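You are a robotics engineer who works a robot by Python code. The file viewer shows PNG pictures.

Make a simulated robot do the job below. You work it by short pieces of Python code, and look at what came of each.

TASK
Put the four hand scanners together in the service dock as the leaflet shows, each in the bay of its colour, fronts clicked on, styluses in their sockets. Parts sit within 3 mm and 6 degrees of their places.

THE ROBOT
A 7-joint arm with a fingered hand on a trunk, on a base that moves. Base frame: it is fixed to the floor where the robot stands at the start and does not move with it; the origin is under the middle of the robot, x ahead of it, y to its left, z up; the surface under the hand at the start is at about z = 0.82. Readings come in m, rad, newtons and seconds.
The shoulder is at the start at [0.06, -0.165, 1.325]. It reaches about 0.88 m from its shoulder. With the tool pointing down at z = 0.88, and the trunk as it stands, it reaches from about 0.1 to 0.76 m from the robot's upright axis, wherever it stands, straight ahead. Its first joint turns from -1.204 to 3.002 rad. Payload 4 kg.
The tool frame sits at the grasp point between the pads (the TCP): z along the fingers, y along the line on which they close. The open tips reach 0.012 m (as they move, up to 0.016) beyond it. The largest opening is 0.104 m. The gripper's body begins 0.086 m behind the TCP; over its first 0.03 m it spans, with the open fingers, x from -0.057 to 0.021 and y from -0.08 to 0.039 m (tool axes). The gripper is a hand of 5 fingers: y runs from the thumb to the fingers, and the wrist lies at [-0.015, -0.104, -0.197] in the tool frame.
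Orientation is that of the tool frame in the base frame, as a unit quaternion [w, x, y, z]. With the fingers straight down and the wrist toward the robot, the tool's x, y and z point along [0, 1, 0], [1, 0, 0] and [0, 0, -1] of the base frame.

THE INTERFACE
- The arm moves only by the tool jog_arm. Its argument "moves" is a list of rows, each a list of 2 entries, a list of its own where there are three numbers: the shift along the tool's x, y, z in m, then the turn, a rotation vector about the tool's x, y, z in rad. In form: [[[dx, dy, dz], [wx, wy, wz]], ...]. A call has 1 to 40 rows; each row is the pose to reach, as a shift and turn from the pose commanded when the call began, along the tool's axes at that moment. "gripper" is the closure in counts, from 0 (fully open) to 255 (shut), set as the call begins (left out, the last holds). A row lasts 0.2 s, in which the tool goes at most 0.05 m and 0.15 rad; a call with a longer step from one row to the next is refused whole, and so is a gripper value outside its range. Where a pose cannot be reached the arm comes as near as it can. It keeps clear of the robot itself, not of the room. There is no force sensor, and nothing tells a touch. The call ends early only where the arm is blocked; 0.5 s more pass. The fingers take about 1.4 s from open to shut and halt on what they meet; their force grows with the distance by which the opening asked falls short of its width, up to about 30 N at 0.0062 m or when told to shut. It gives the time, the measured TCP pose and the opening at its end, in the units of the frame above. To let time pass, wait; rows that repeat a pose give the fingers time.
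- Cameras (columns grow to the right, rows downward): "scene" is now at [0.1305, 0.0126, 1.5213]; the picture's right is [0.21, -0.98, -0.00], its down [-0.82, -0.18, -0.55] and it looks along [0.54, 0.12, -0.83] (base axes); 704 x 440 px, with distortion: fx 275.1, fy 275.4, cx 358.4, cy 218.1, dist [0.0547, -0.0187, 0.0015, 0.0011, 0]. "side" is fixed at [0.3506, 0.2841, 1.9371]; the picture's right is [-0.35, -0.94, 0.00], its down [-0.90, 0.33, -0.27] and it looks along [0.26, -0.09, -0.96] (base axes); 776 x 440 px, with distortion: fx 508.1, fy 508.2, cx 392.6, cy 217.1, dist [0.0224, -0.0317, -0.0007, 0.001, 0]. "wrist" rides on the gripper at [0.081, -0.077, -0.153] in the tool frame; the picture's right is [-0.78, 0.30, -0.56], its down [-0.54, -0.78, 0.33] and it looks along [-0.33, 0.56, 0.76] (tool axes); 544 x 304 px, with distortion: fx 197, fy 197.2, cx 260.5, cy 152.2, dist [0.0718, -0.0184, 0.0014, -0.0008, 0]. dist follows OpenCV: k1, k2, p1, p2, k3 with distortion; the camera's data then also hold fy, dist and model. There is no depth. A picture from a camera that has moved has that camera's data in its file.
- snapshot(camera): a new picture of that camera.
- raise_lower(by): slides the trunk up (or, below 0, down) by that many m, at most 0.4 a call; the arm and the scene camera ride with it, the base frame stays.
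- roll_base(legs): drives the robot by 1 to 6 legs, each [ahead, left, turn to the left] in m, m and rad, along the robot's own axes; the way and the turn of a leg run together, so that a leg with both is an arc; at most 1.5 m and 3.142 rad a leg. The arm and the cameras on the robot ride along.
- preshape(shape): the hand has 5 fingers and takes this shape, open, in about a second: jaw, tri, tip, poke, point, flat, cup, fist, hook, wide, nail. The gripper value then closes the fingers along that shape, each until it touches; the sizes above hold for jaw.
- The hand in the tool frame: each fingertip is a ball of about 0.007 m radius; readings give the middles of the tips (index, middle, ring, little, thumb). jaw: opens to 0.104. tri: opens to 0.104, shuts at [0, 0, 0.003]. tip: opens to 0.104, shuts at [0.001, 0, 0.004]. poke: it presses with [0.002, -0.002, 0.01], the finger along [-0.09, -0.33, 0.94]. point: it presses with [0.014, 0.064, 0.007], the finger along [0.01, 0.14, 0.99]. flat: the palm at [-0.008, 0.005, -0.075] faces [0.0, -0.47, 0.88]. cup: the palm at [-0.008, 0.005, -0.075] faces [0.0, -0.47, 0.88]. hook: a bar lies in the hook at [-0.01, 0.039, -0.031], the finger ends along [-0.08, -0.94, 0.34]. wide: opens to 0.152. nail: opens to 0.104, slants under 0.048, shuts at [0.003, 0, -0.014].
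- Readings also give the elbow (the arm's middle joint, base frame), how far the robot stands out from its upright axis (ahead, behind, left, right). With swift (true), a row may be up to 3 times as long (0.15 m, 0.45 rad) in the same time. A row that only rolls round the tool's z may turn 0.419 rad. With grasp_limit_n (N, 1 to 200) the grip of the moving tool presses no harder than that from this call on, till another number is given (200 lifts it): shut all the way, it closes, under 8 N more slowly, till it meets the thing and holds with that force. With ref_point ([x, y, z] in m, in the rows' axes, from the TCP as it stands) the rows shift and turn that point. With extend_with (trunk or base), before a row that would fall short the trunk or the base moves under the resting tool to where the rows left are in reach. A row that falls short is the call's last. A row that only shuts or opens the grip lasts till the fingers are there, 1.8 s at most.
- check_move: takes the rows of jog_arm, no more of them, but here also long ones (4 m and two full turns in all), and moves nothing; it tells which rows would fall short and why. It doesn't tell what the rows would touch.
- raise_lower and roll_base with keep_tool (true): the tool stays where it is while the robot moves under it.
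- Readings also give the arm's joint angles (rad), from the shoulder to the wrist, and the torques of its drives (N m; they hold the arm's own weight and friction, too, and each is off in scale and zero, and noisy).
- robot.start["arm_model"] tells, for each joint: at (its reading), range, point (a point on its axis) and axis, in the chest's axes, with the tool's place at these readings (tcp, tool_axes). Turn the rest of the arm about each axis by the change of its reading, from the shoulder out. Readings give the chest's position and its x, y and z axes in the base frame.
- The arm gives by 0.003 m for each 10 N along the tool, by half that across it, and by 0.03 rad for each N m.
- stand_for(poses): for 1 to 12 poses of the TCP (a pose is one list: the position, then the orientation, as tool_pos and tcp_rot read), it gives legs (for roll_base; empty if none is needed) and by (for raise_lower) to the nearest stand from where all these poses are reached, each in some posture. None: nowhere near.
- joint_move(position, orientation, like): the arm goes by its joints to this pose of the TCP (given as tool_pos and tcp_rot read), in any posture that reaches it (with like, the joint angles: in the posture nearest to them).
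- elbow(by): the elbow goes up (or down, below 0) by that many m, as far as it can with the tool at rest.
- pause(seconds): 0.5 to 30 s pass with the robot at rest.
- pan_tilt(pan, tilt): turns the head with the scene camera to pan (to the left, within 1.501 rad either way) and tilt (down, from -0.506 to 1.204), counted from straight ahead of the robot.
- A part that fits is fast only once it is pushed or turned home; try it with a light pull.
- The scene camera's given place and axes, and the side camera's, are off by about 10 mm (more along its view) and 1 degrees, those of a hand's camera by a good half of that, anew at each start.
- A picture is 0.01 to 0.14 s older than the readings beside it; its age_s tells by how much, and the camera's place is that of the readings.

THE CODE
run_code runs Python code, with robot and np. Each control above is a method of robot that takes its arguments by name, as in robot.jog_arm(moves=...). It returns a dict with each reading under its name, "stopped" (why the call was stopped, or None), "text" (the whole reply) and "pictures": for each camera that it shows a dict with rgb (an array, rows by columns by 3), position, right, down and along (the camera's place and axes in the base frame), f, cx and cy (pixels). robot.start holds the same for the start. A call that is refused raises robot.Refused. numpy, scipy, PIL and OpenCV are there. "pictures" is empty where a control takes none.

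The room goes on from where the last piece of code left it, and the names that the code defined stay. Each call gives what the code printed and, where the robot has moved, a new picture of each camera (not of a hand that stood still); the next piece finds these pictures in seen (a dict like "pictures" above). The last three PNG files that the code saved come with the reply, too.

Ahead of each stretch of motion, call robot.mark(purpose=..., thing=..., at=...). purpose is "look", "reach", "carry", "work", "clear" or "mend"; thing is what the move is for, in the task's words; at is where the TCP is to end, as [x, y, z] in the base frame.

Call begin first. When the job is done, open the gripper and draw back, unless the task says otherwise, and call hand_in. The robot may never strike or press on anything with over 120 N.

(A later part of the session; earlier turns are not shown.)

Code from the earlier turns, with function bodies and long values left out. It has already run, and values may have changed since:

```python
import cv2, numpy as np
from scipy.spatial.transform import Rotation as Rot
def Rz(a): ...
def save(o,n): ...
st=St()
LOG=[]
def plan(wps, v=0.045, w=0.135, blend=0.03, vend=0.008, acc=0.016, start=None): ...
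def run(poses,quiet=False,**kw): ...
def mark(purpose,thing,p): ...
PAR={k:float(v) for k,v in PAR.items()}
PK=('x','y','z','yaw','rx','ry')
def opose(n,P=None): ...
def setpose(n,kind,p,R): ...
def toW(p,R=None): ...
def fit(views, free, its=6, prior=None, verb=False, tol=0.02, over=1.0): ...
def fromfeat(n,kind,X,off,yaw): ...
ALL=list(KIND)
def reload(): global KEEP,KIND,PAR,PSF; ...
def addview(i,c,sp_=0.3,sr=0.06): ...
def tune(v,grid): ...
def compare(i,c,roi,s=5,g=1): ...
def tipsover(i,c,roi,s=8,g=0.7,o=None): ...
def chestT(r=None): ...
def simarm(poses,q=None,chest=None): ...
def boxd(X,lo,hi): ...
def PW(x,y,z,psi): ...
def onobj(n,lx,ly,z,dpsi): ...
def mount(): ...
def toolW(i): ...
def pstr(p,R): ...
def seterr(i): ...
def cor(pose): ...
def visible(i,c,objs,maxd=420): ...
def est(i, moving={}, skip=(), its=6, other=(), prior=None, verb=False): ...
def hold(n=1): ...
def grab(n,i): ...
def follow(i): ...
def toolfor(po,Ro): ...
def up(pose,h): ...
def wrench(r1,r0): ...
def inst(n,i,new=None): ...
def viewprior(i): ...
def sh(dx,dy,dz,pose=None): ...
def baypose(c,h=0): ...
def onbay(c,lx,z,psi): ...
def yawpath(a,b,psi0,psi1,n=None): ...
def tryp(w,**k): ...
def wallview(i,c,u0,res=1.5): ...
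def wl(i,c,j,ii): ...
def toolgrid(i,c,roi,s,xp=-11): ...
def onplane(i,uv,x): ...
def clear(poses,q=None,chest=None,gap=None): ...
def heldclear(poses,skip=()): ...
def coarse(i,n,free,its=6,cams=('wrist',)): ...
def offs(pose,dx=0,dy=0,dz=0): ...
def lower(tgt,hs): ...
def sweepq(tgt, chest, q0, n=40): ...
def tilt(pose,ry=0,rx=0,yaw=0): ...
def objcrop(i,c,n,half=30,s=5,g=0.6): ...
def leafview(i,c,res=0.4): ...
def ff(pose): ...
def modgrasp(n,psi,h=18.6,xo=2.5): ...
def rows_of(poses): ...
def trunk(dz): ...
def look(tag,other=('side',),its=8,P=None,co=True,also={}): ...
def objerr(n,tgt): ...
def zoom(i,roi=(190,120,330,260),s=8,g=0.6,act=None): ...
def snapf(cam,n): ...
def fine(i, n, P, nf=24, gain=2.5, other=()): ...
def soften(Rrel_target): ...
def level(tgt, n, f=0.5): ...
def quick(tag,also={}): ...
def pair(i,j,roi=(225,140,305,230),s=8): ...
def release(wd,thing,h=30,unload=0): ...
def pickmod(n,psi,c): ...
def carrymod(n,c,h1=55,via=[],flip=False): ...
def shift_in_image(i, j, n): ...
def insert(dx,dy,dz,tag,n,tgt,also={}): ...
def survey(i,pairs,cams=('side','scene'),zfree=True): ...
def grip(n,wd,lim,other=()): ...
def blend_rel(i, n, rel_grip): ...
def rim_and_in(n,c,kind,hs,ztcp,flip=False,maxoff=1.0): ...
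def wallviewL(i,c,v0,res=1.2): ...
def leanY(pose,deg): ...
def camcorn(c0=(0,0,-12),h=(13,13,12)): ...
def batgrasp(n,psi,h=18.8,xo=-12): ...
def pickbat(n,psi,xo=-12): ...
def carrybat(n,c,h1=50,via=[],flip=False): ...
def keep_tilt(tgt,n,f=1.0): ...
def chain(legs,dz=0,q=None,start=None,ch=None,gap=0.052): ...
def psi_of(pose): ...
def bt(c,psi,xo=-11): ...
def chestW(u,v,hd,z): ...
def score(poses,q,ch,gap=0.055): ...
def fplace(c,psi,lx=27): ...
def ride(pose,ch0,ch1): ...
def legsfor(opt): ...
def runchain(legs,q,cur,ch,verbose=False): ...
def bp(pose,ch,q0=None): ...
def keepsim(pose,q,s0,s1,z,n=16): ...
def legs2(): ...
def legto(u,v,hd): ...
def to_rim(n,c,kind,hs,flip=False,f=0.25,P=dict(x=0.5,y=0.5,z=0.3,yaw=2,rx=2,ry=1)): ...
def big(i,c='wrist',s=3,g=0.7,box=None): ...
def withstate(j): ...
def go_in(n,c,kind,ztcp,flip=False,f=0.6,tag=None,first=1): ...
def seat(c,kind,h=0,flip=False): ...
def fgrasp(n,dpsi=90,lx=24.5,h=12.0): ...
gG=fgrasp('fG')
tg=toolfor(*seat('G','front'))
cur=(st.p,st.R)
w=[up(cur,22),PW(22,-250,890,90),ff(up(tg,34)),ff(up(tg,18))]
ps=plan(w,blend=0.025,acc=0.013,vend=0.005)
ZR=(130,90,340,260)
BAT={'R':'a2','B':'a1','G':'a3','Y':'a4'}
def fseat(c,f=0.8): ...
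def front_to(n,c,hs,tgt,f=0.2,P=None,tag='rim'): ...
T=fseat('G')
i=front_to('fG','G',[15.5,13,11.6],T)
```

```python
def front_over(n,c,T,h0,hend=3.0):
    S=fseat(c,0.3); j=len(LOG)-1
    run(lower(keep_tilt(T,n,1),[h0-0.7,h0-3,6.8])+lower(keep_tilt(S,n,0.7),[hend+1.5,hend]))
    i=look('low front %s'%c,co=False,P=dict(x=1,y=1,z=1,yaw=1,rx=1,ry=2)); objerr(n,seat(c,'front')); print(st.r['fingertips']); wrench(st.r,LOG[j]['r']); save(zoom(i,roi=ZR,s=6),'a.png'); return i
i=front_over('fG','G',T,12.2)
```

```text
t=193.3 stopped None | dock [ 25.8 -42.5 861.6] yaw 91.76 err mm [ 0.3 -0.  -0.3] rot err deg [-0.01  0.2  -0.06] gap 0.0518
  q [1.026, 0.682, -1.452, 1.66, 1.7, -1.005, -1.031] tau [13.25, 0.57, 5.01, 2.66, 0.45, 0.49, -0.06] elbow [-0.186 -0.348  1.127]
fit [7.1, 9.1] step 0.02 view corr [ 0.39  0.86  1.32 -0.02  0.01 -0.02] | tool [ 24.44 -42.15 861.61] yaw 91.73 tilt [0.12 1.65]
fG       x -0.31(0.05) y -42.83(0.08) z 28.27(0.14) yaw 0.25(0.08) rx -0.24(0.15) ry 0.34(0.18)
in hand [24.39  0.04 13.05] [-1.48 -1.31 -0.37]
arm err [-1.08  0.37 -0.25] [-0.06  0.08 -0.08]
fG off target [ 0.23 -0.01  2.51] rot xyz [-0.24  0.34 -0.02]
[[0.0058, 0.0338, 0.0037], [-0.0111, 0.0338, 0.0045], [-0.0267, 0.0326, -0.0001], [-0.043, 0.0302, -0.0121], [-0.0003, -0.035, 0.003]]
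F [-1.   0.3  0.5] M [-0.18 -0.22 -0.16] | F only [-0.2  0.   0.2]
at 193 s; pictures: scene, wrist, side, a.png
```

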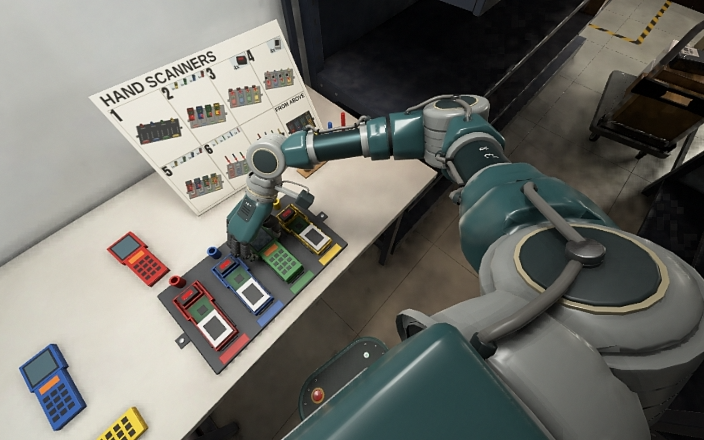

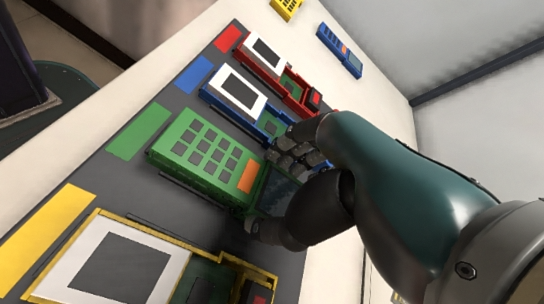

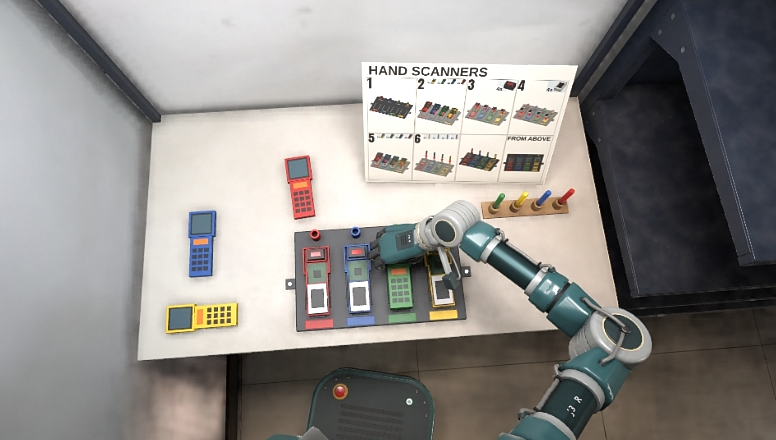

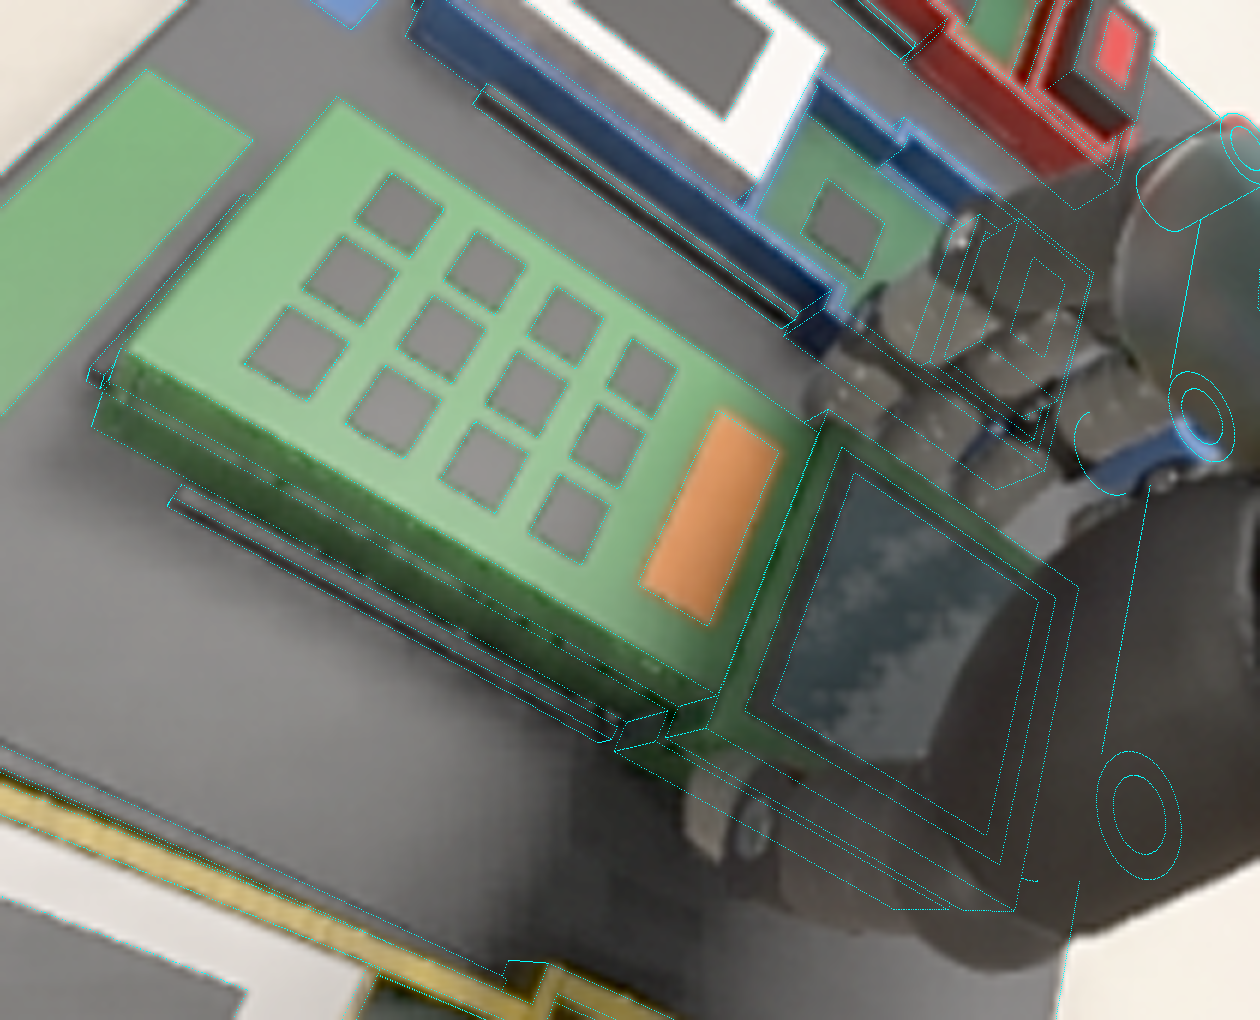

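```python
iFree=i; rFree=st.r; epFree=st.ep.copy()
mark('work','green front',toolfor(*seat('G','front'))[0])
run([sh(0,0,-2),sh(0,0,-3.5),sh(0,0,-4.5)])
i=look('touch front G',co=False,P=dict(x=1,y=1,z=1.5,yaw=1,rx=1,ry=2)); objerr('fG',seat('G','front')); print(st.r['fingertips']); wrench(st.r,rFree); save(zoom(i,roi=ZR,s=6),'a.png')
```

```text
t=194.4 stopped None | dock [ 24.2 -42.5 858.3] yaw 91.87 err mm [-1.3  0.   0.9] rot err deg [ 0.03 -0.02  0.05] gap 0.0521
  q [1.023, 0.679, -1.452, 1.651, 1.698, -1.004, -1.04] tau [12.29, 0.78, 4.37, 1.21, -0.03, 0.67, -0.13] elbow [-0.191 -0.349  1.126]
fit [7.0, 9.5] step 0.03 view corr [ 0.41  0.13  0.25 -0.01  0.01  0.09] | tool [ 24.55 -42.12 858.84] yaw 91.83 tilt [0.12 1.57]
fG       x -0.53(0.04) y -42.93(0.07) z 25.99(0.13) yaw 0.25(0.07) rx -0.66(0.13) ry 0.11(0.17)
in hand [24.76 -0.05 12.53] [-1.58 -1.46 -0.78]
arm err [-0.97  0.4   1.48] [-0.07 -0.    0.01]
fG off target [ 0.01 -0.12  0.23] rot xyz [-0.66  0.1  -0.02]
[[0.0057, 0.033, 0.0045], [-0.0111, 0.0338, 0.0045], [-0.0267, 0.0326, -0.0001], [-0.043, 0.0302, -0.0121], [0.0015, -0.0345, 0.0027]]
F [-3.5 -0.   4.7] M [-0.15 -0.41 -0.17] | F only [-1.7 -0.   4. ]
at 194 s; pictures: scene, wrist, side, a.png
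```

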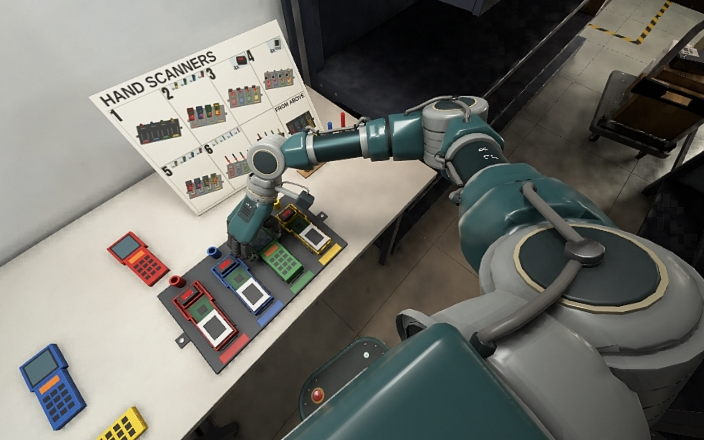

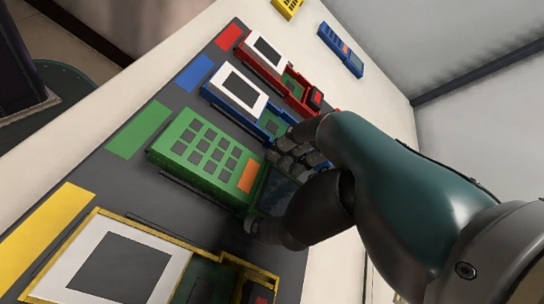

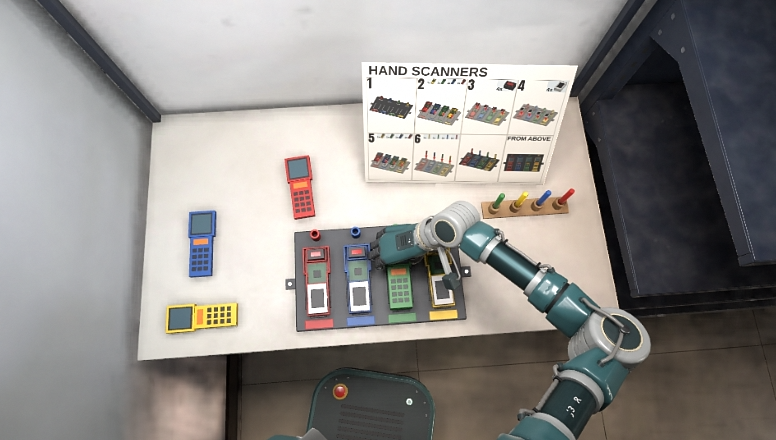

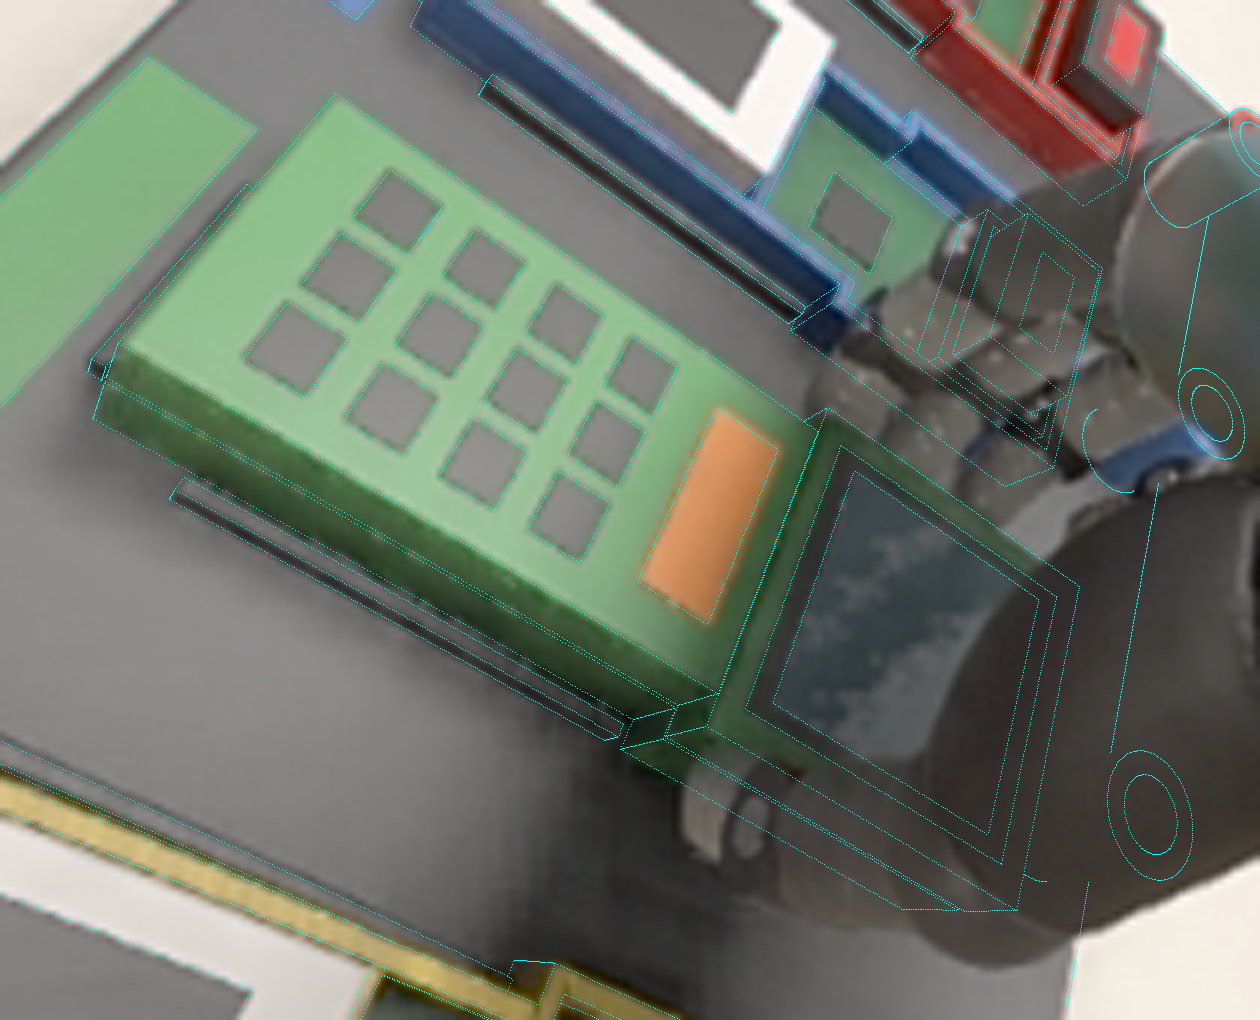

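```python
run([sh(0,0,-3),sh(0,0,-6),sh(0,0,-8.5)])
i=look('press front G',co=False,P=dict(x=1,y=1,z=2.5,yaw=1,rx=1,ry=2)); objerr('fG',seat('G','front')); print(st.r['fingertips']); wrench(st.r,rFree); save(zoom(i,roi=ZR,s=6),'a.png')
```

```text
t=195.3 stopped None | dock [ 25.  -43.  853.7] yaw 91.87 err mm [-0.5 -0.5  4.8] rot err deg [ 0.03 -0.02  0.05] gap 0.0521
  q [1.03, 0.674, -1.475, 1.635, 1.712, -0.986, -1.054] tau [9.58, 1.23, 1.95, 0.63, -0.75, 0.53, -0.16] elbow [-0.186 -0.347  1.128]
fit [6.9, 9.2] step 0.03 view corr [-0.74 -0.34  0.33  0.04 -0.04 -0.03] | tool [ 25.27 -41.84 854.28] yaw 91.77 tilt [0.19 1.46]
fG       x -0.64(0.04) y -43.03(0.07) z 26.11(0.12) yaw 0.24(0.07) rx -0.74(0.12) ry -0.01(0.16)
in hand [25.75 -0.43  7.82] [-1.53 -1.47 -0.94]
arm err [-0.25  0.69  5.42] [ 0.01 -0.11 -0.05]
fG off target [-0.11 -0.22  0.35] rot xyz [-0.74 -0.02 -0.04]
[[0.0057, 0.033, 0.0045], [-0.0111, 0.0331, 0.0043], [-0.0267, 0.0326, -0.0001], [-0.043, 0.0302, -0.0121], [0.0014, -0.0353, 0.0018]]
F [-0.9 -0.7 10.8] M [0.17 0.24 0.21] | F only [-1.8 -0.6 11.1]
at 195 s; pictures: scene, wrist, side, a.png
```

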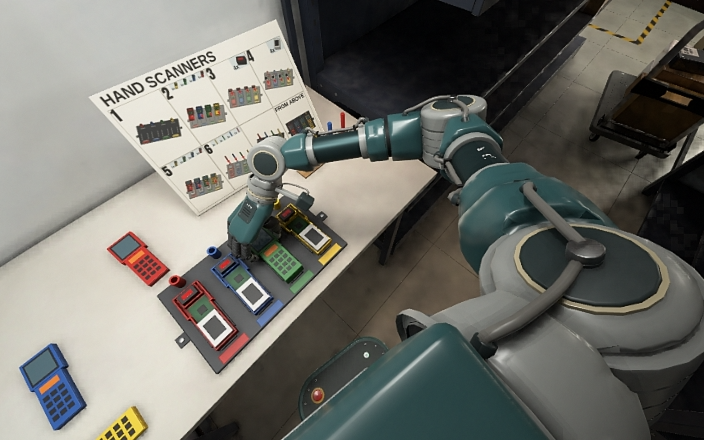

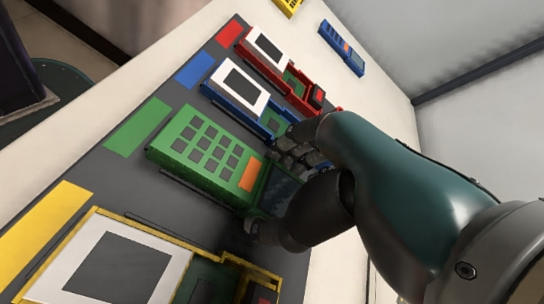

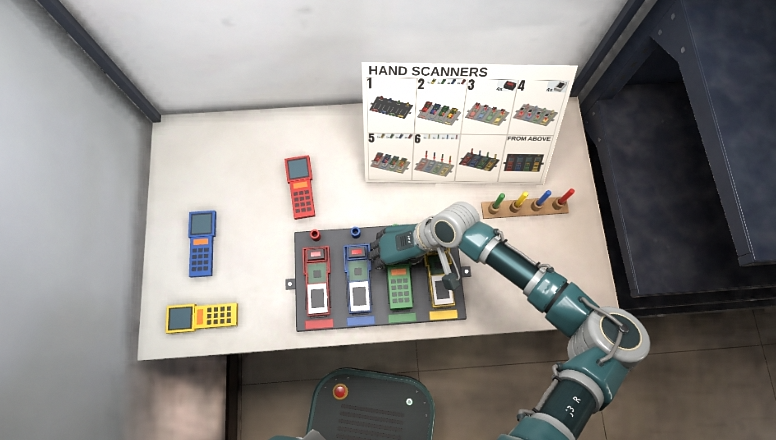

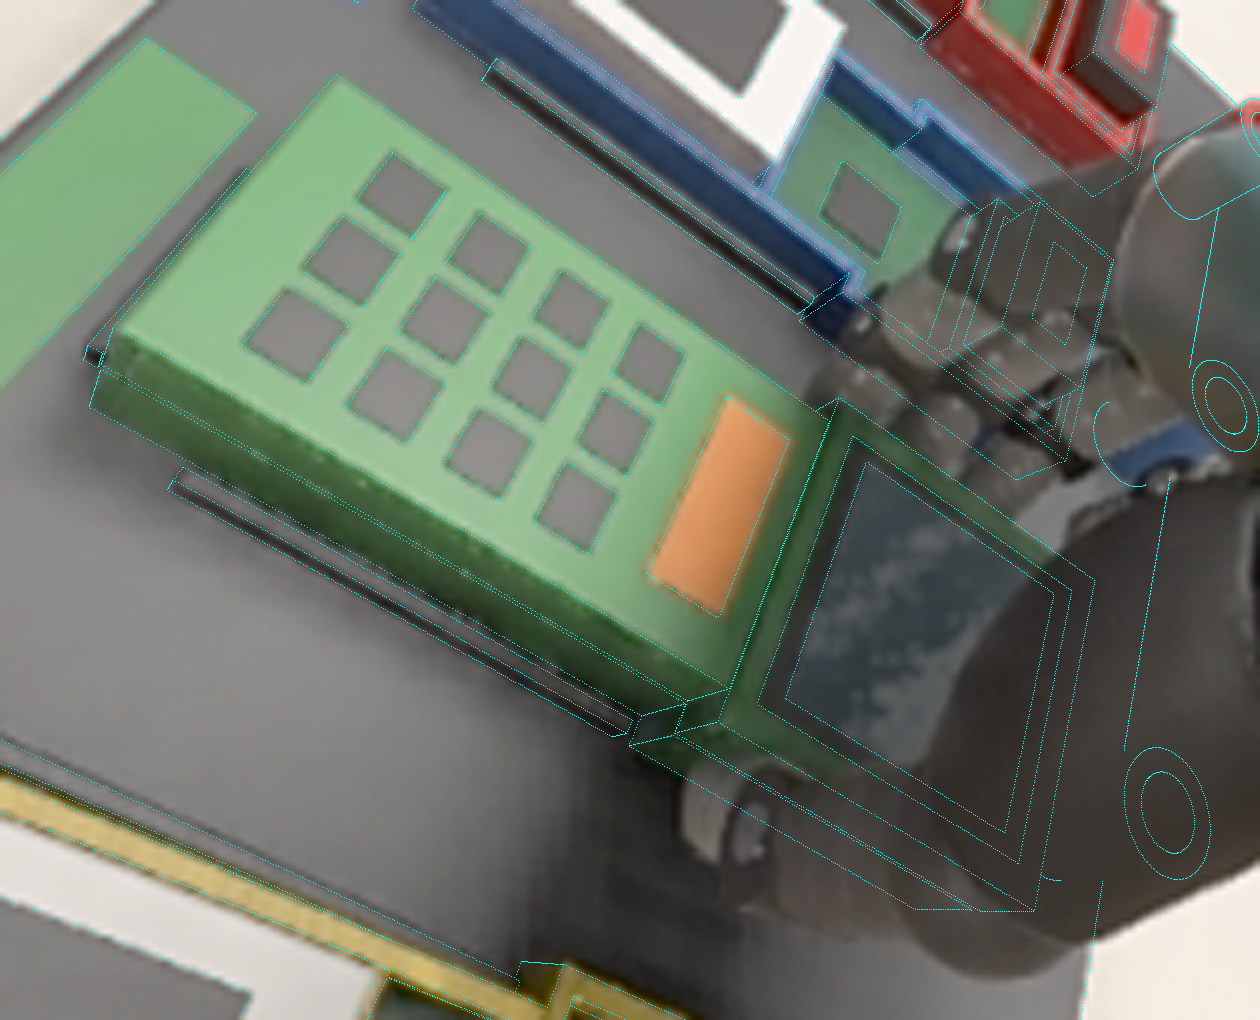

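```python
jP=i
run([sh(0,0,4),sh(0,0,7.5),sh(0,0,9)])
i=look('pull front G',co=False,P=dict(x=1,y=1,z=1.5,yaw=1,rx=1,ry=3)); objerr('fG',seat('G','front')); print(st.r['fingertips']); wrench(st.r,rFree); save(zoom(i,roi=ZR,s=6),'a.png')
save(pair(jP,i,roi=(135,130,255,230),s=6),'b.png')
```

```text
t=196.3 stopped None | dock [ 24.7 -44.  856.5] yaw 91.87 err mm [-0.8 -1.5 -1.4] rot err deg [-0.24  0.17  0.06] gap 0.0516
  q [1.035, 0.681, -1.473, 1.653, 1.705, -0.991, -1.037] tau [13.38, 1.13, 5.68, 3.52, 0.67, 0.66, -0.07] elbow [-0.186 -0.352  1.13 ]
fit [7.1, 8.8] step 0.02 view corr [-0.5   0.56  0.84  0.03  0.01 -0.04] | tool [ 24.5  -42.13 856.98] yaw 91.71 tilt [0.03 1.66]
fG       x -0.89(0.04) y -43.43(0.08) z 26.86(0.14) yaw 0.38(0.08) rx -0.21(0.14) ry -0.74(0.18)
in hand [25.14 -0.56  9.85] [-1.34 -2.41 -0.25]
arm err [-1.02  0.4  -0.88] [-0.16  0.1  -0.1 ]
fG off target [-0.35 -0.62  1.1 ] rot xyz [-0.2  -0.75  0.1 ]
[[0.0057, 0.033, 0.0045], [-0.011, 0.034, 0.0038], [-0.0267, 0.0326, -0.0001], [-0.043, 0.0302, -0.0121], [0.0002, -0.0343, 0.0032]]
F [ 3.9  1.3 -2.7] M [-0.31  0.84  0.44] | F only [ 0.  -0.3 -1.7]
at 196 s; pictures: scene, wrist, side, a.png, b.png
```

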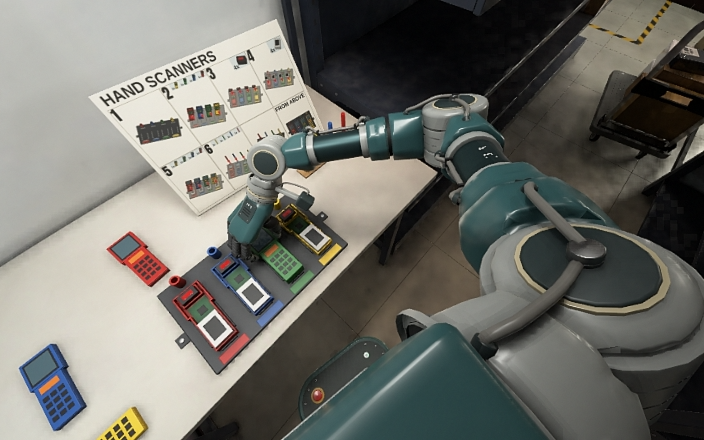

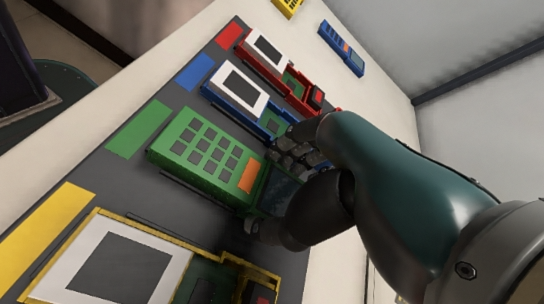

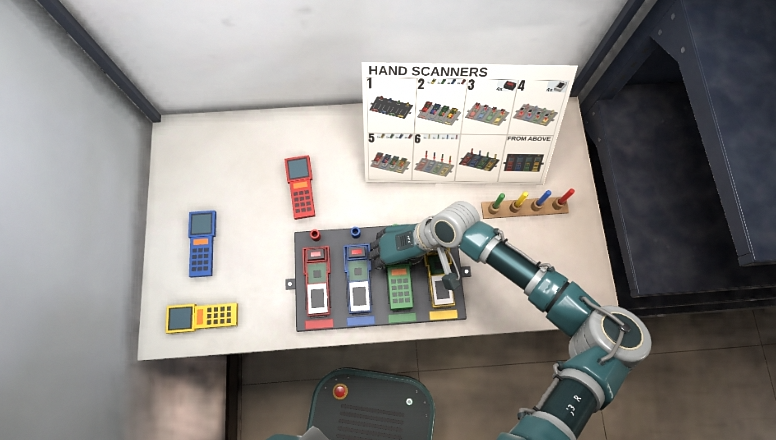

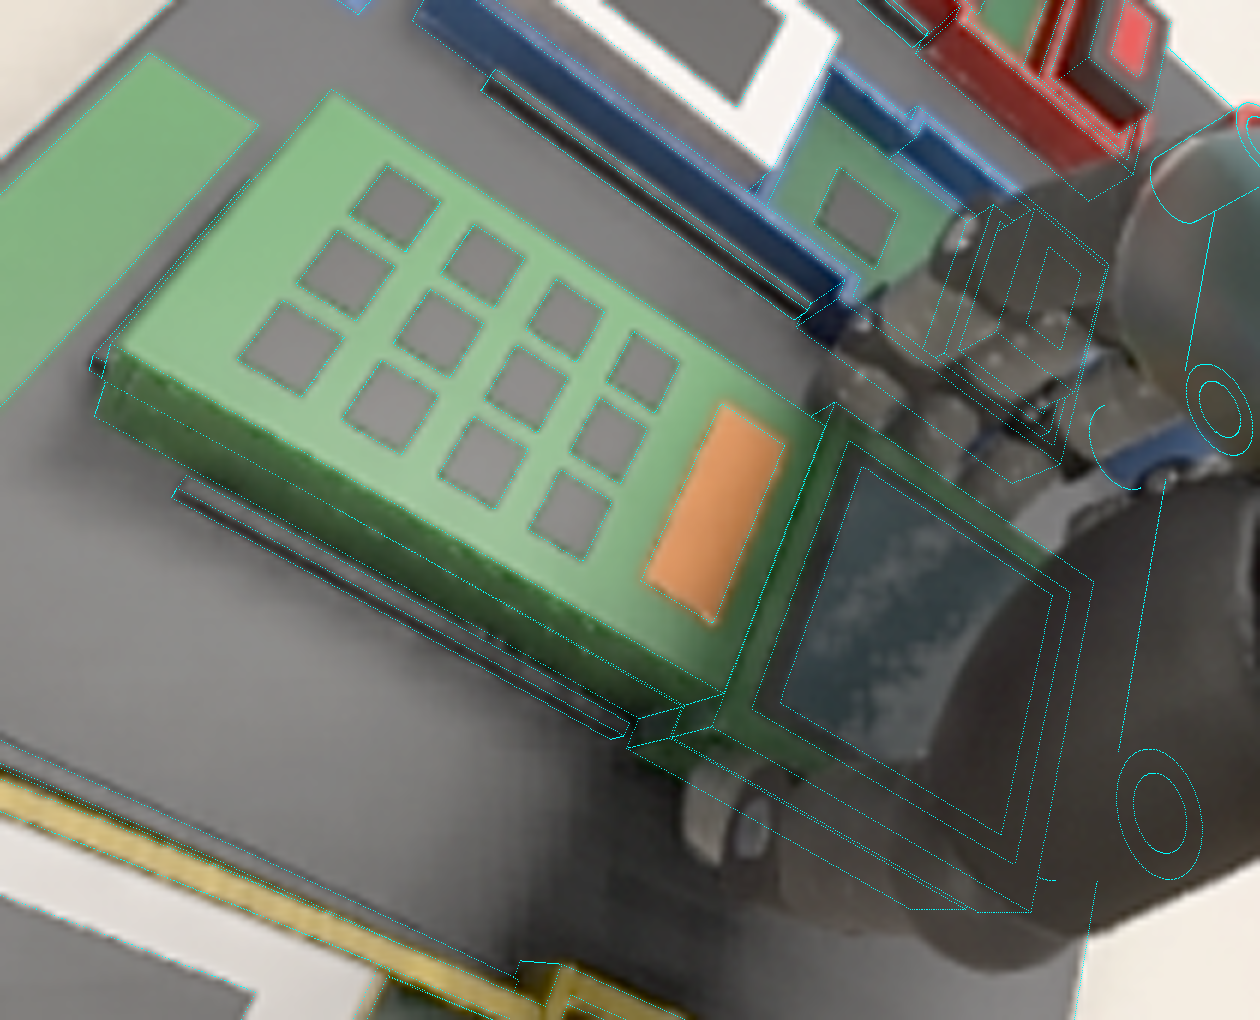

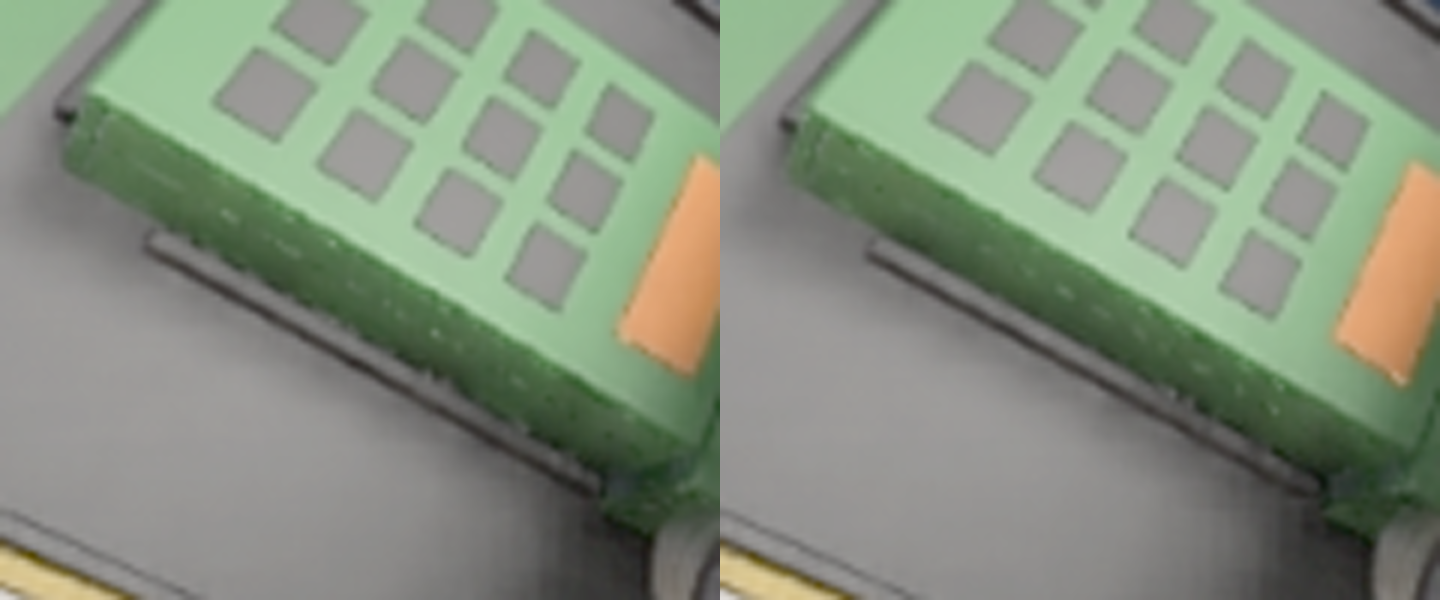

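```python
jQ=i
run([sh(0,0,1.5),sh(0,0,2.8)])
i=look('pull2 front G',co=False,P=dict(x=1,y=1,z=1.5,yaw=1,rx=1,ry=3)); objerr('fG',seat('G','front')); print(st.r['fingertips']); wrench(st.r,rFree); save(zoom(i,roi=ZR,s=6),'a.png')
f=snapf('wrist',24); LOG[i]['pics']['wrist']['rgb']=np.clip(f+.5,0,255).astype(np.uint8)
save(np.vstack([pair(iFree,i,roi=(135,130,255,230),s=6),pair(jP,jQ,roi=(135,130,255,230),s=6)]),'b.png')
```

```text
t=197.2 stopped None | dock [ 24.7 -43.3 860.5] yaw 91.87 err mm [-0.8 -0.8 -0.2] rot err deg [-0.24  0.17  0.06] gap 0.0519
  q [1.037, 0.682, -1.47, 1.656, 1.709, -0.995, -1.035] tau [14.73, 0.2, 6.13, 2.56, 0.49, 0.75, -0.03] elbow [-0.189 -0.352  1.13 ]
fit [6.9, 8.8] step 0.04 view corr [ 0.64  0.46  0.27  0.05 -0.11 -0.01] | tool [ 24.42 -42.34 860.4 ] yaw 91.73 tilt [0.05 1.63]
fG       x -1.31(0.04) y -43.28(0.09) z 29.27(0.15) yaw -0.00(0.08) rx -0.29(0.15) ry -2.37(0.19)
in hand [25.46 -0.18 10.85] [-1.73 -3.99 -0.34]
arm err [-1.1   0.18 -0.26] [-0.14  0.06 -0.09]
fG off target [-0.78 -0.47  3.51] rot xyz [-0.29 -2.37 -0.28]
[[0.0057, 0.033, 0.0045], [-0.011, 0.034, 0.0038], [-0.0267, 0.0326, -0.0001], [-0.043, 0.0302, -0.0121], [0.0003, -0.0345, 0.003]]
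F [-2.4 -0.5 -2. ] M [ 0.15 -0.29 -0.11] | F only [-1.   0.1 -2.4]
at 197 s; pictures: scene, wrist, side, a.png, b.png
```

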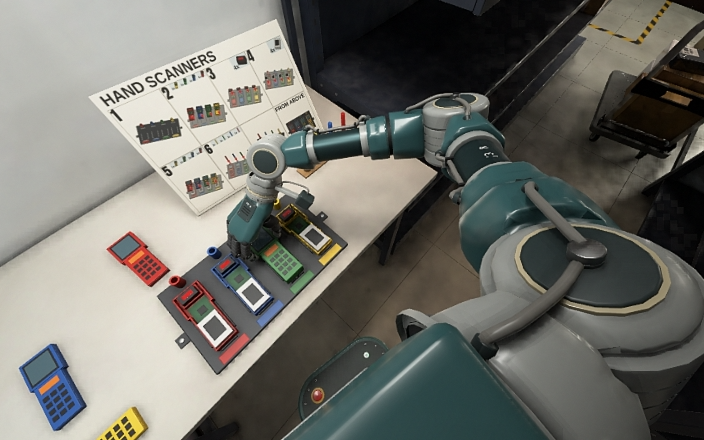

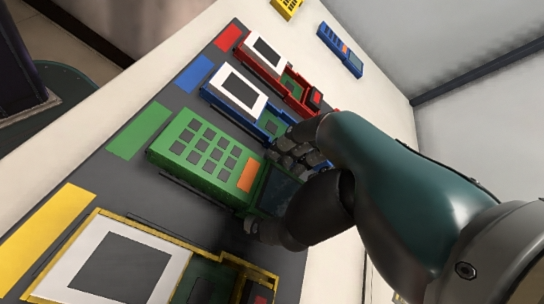

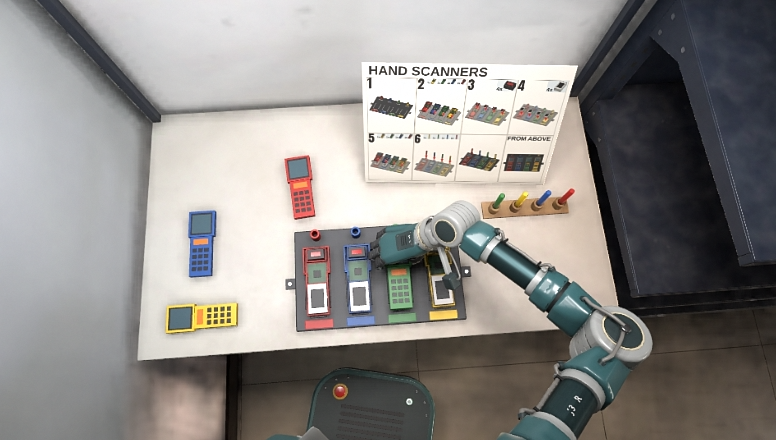

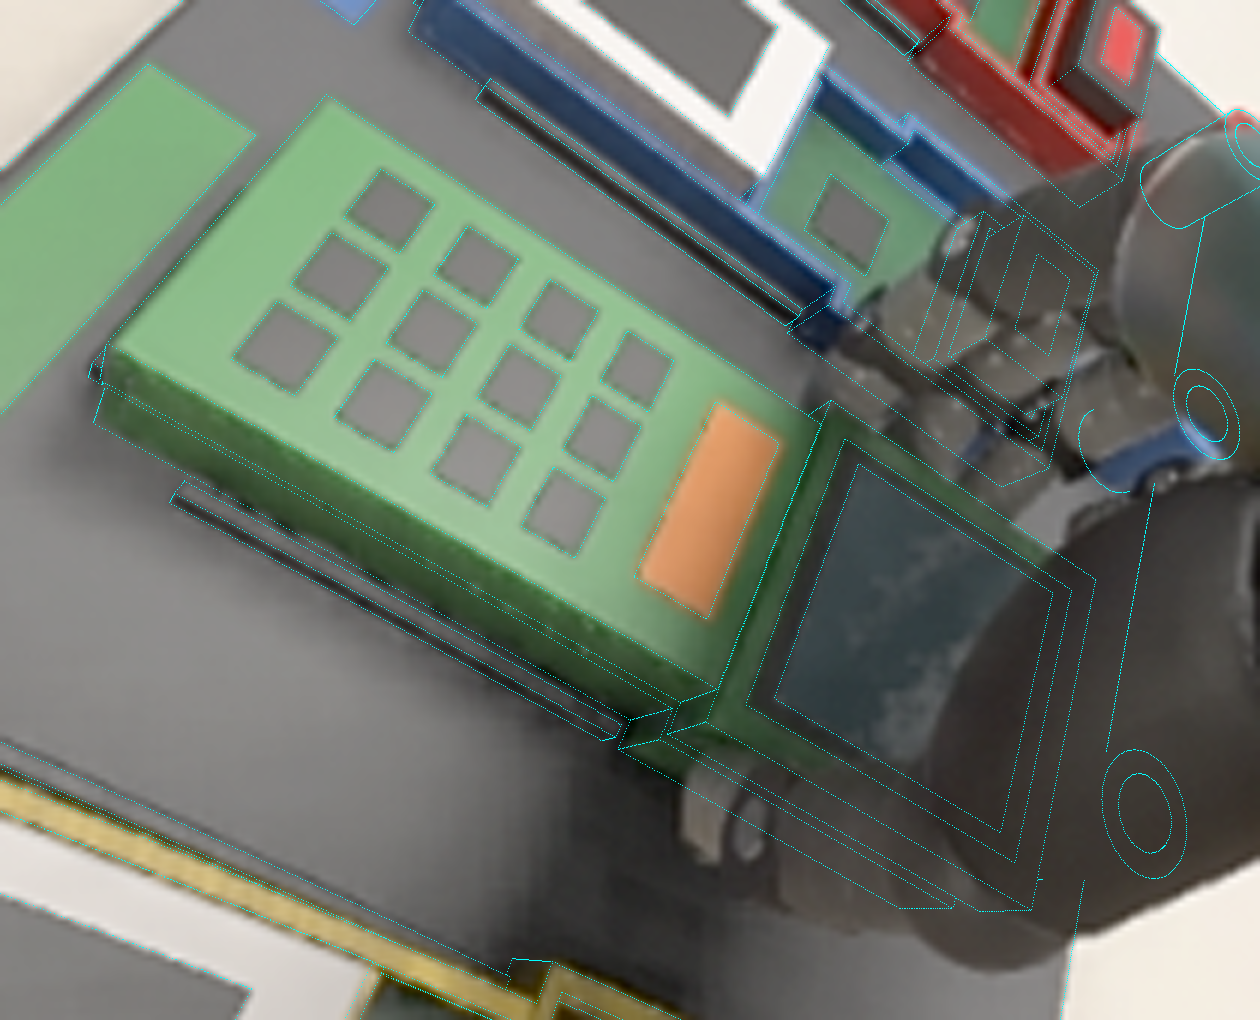

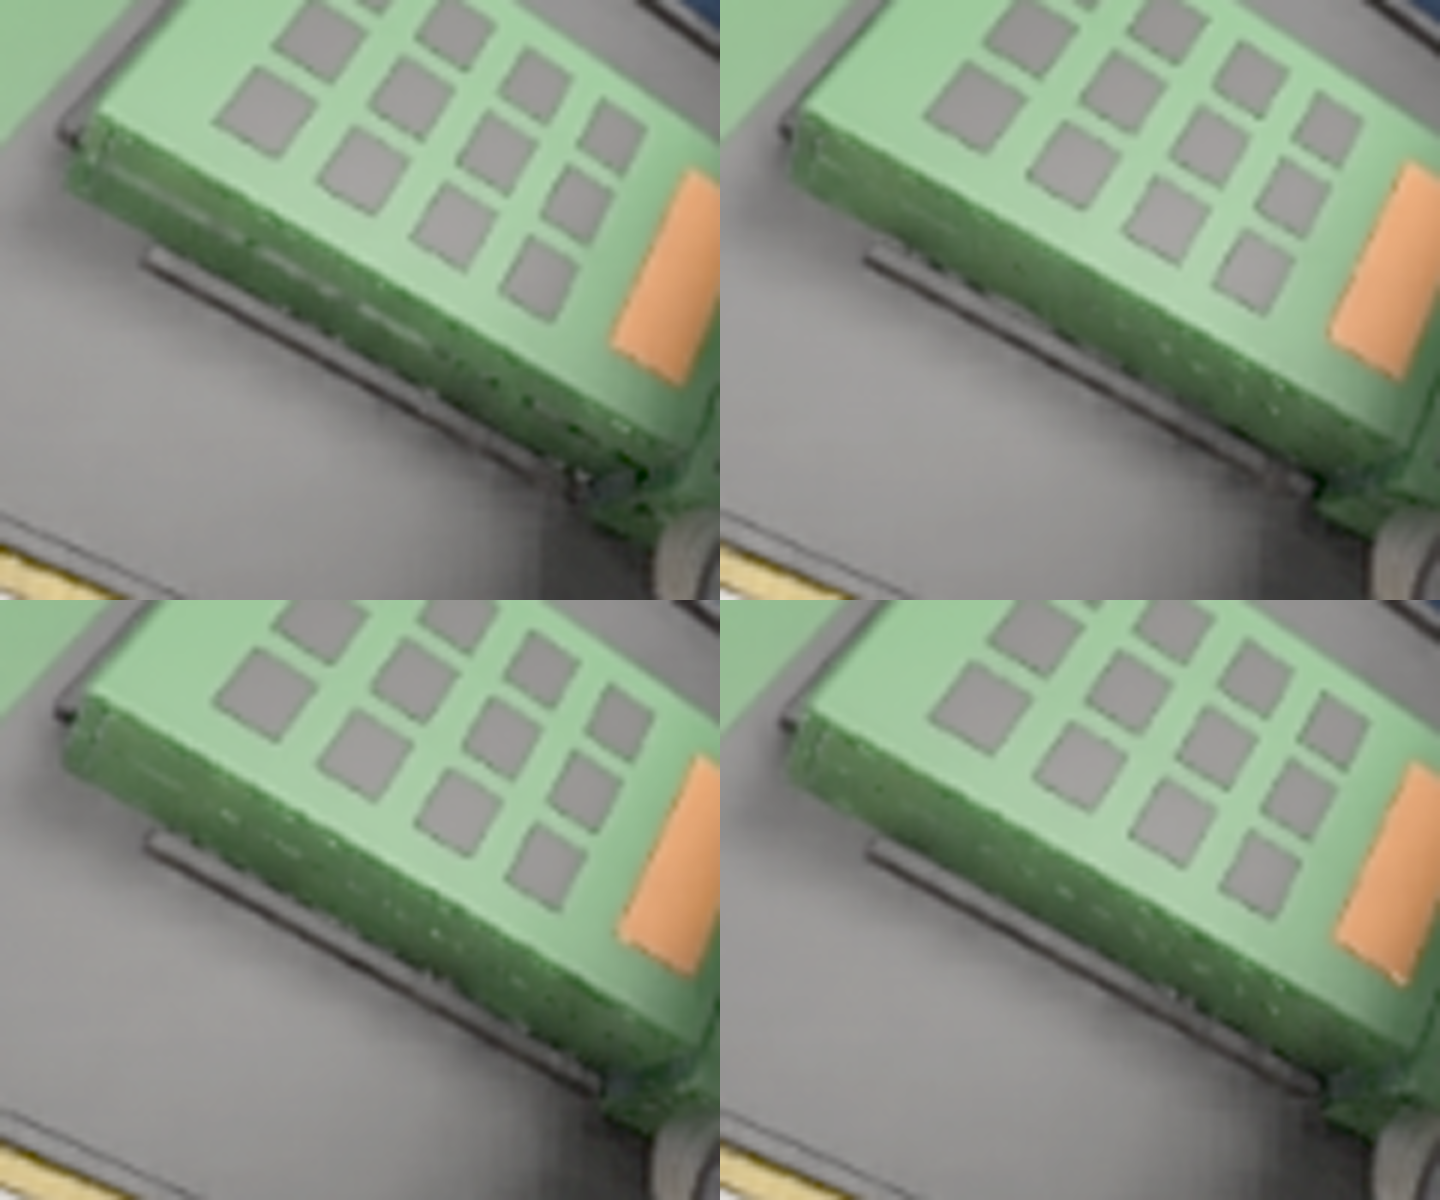

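```python
def backfit(i,c,P=dict(x=1,y=1,z=3,yaw=1,ry=3)):
    n='b'+c; old={k:PAR[n+'.'+k] for k in PK}; out=[]
    pf,Rf=opose('f'+c)
    for name in('stays','follows'):
        if name=='follows': setpose(n,'back',pf-Rf@[0,0,16.2],Rf)
        sd=fit([(i,'wrist',visible(i,'wrist',ALL,900),[n])],{n+'.'+k:v for k,v in P.items()},its=8,tol=0.02); out.append((name,fit.cs,round(PAR[n+'.z'],2),round(PAR[n+'.ry'],2)))
        for k in PK: PAR[n+'.'+k]=old[k]
    print(out)
backfit(i,'G')
run([sh(0,0,-2.5),sh(0,0,-4.5),sh(0,0,-5.6)])
i=look('down front G',co=False,P=dict(x=1,y=1,z=2,yaw=1,rx=1,ry=3)); objerr('fG',seat('G','front')); objerr('fG',baypose('G',16.2)); wrench(st.r,rFree); save(zoom(i,roi=ZR,s=6),'a.png')
```

```text
[('stays', [3.6], 11.7, -0.76), ('follows', [3.7], 13.85, -2.43)]
t=198.1 stopped None | dock [ 25.4 -41.9 857. ] yaw 91.87 err mm [-0.1  0.6  1.9] rot err deg [-0.22  0.05  0.06] gap 0.0521
  q [1.03, 0.677, -1.471, 1.649, 1.703, -0.99, -1.04] tau [13.28, 0.73, 4.93, 2.34, 0.41, 0.33, -0.11] elbow [-0.184 -0.351  1.127]
fit [7.2, 9.0] step 0.03 view corr [ 0.24  0.24  0.58 -0.09 -0.02 -0.09] | tool [ 24.54 -41.82 855.62] yaw 91.70 tilt [0.09 1.64]
fG       x -0.83(0.04) y -43.27(0.06) z 26.02(0.13) yaw 0.55(0.07) rx -0.74(0.12) ry -0.06(0.17)
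in hand [25.15 -0.72  9.32] [-1.15 -1.7  -0.84]
arm err [-0.98  0.71  0.56] [-0.1   0.08 -0.12]
fG off target [-0.3  -0.45  0.26] rot xyz [-0.74 -0.07  0.27]
fG off target [0.65 0.57 0.04] rot xyz [-0.77 -0.07  0.53]
F [-1.1  0.5  0.4] M [-0.06 -0.3  -0.22] | F only [0.1 0.7 0.1]
at 198 s; pictures: scene, wrist, side, a.png
```

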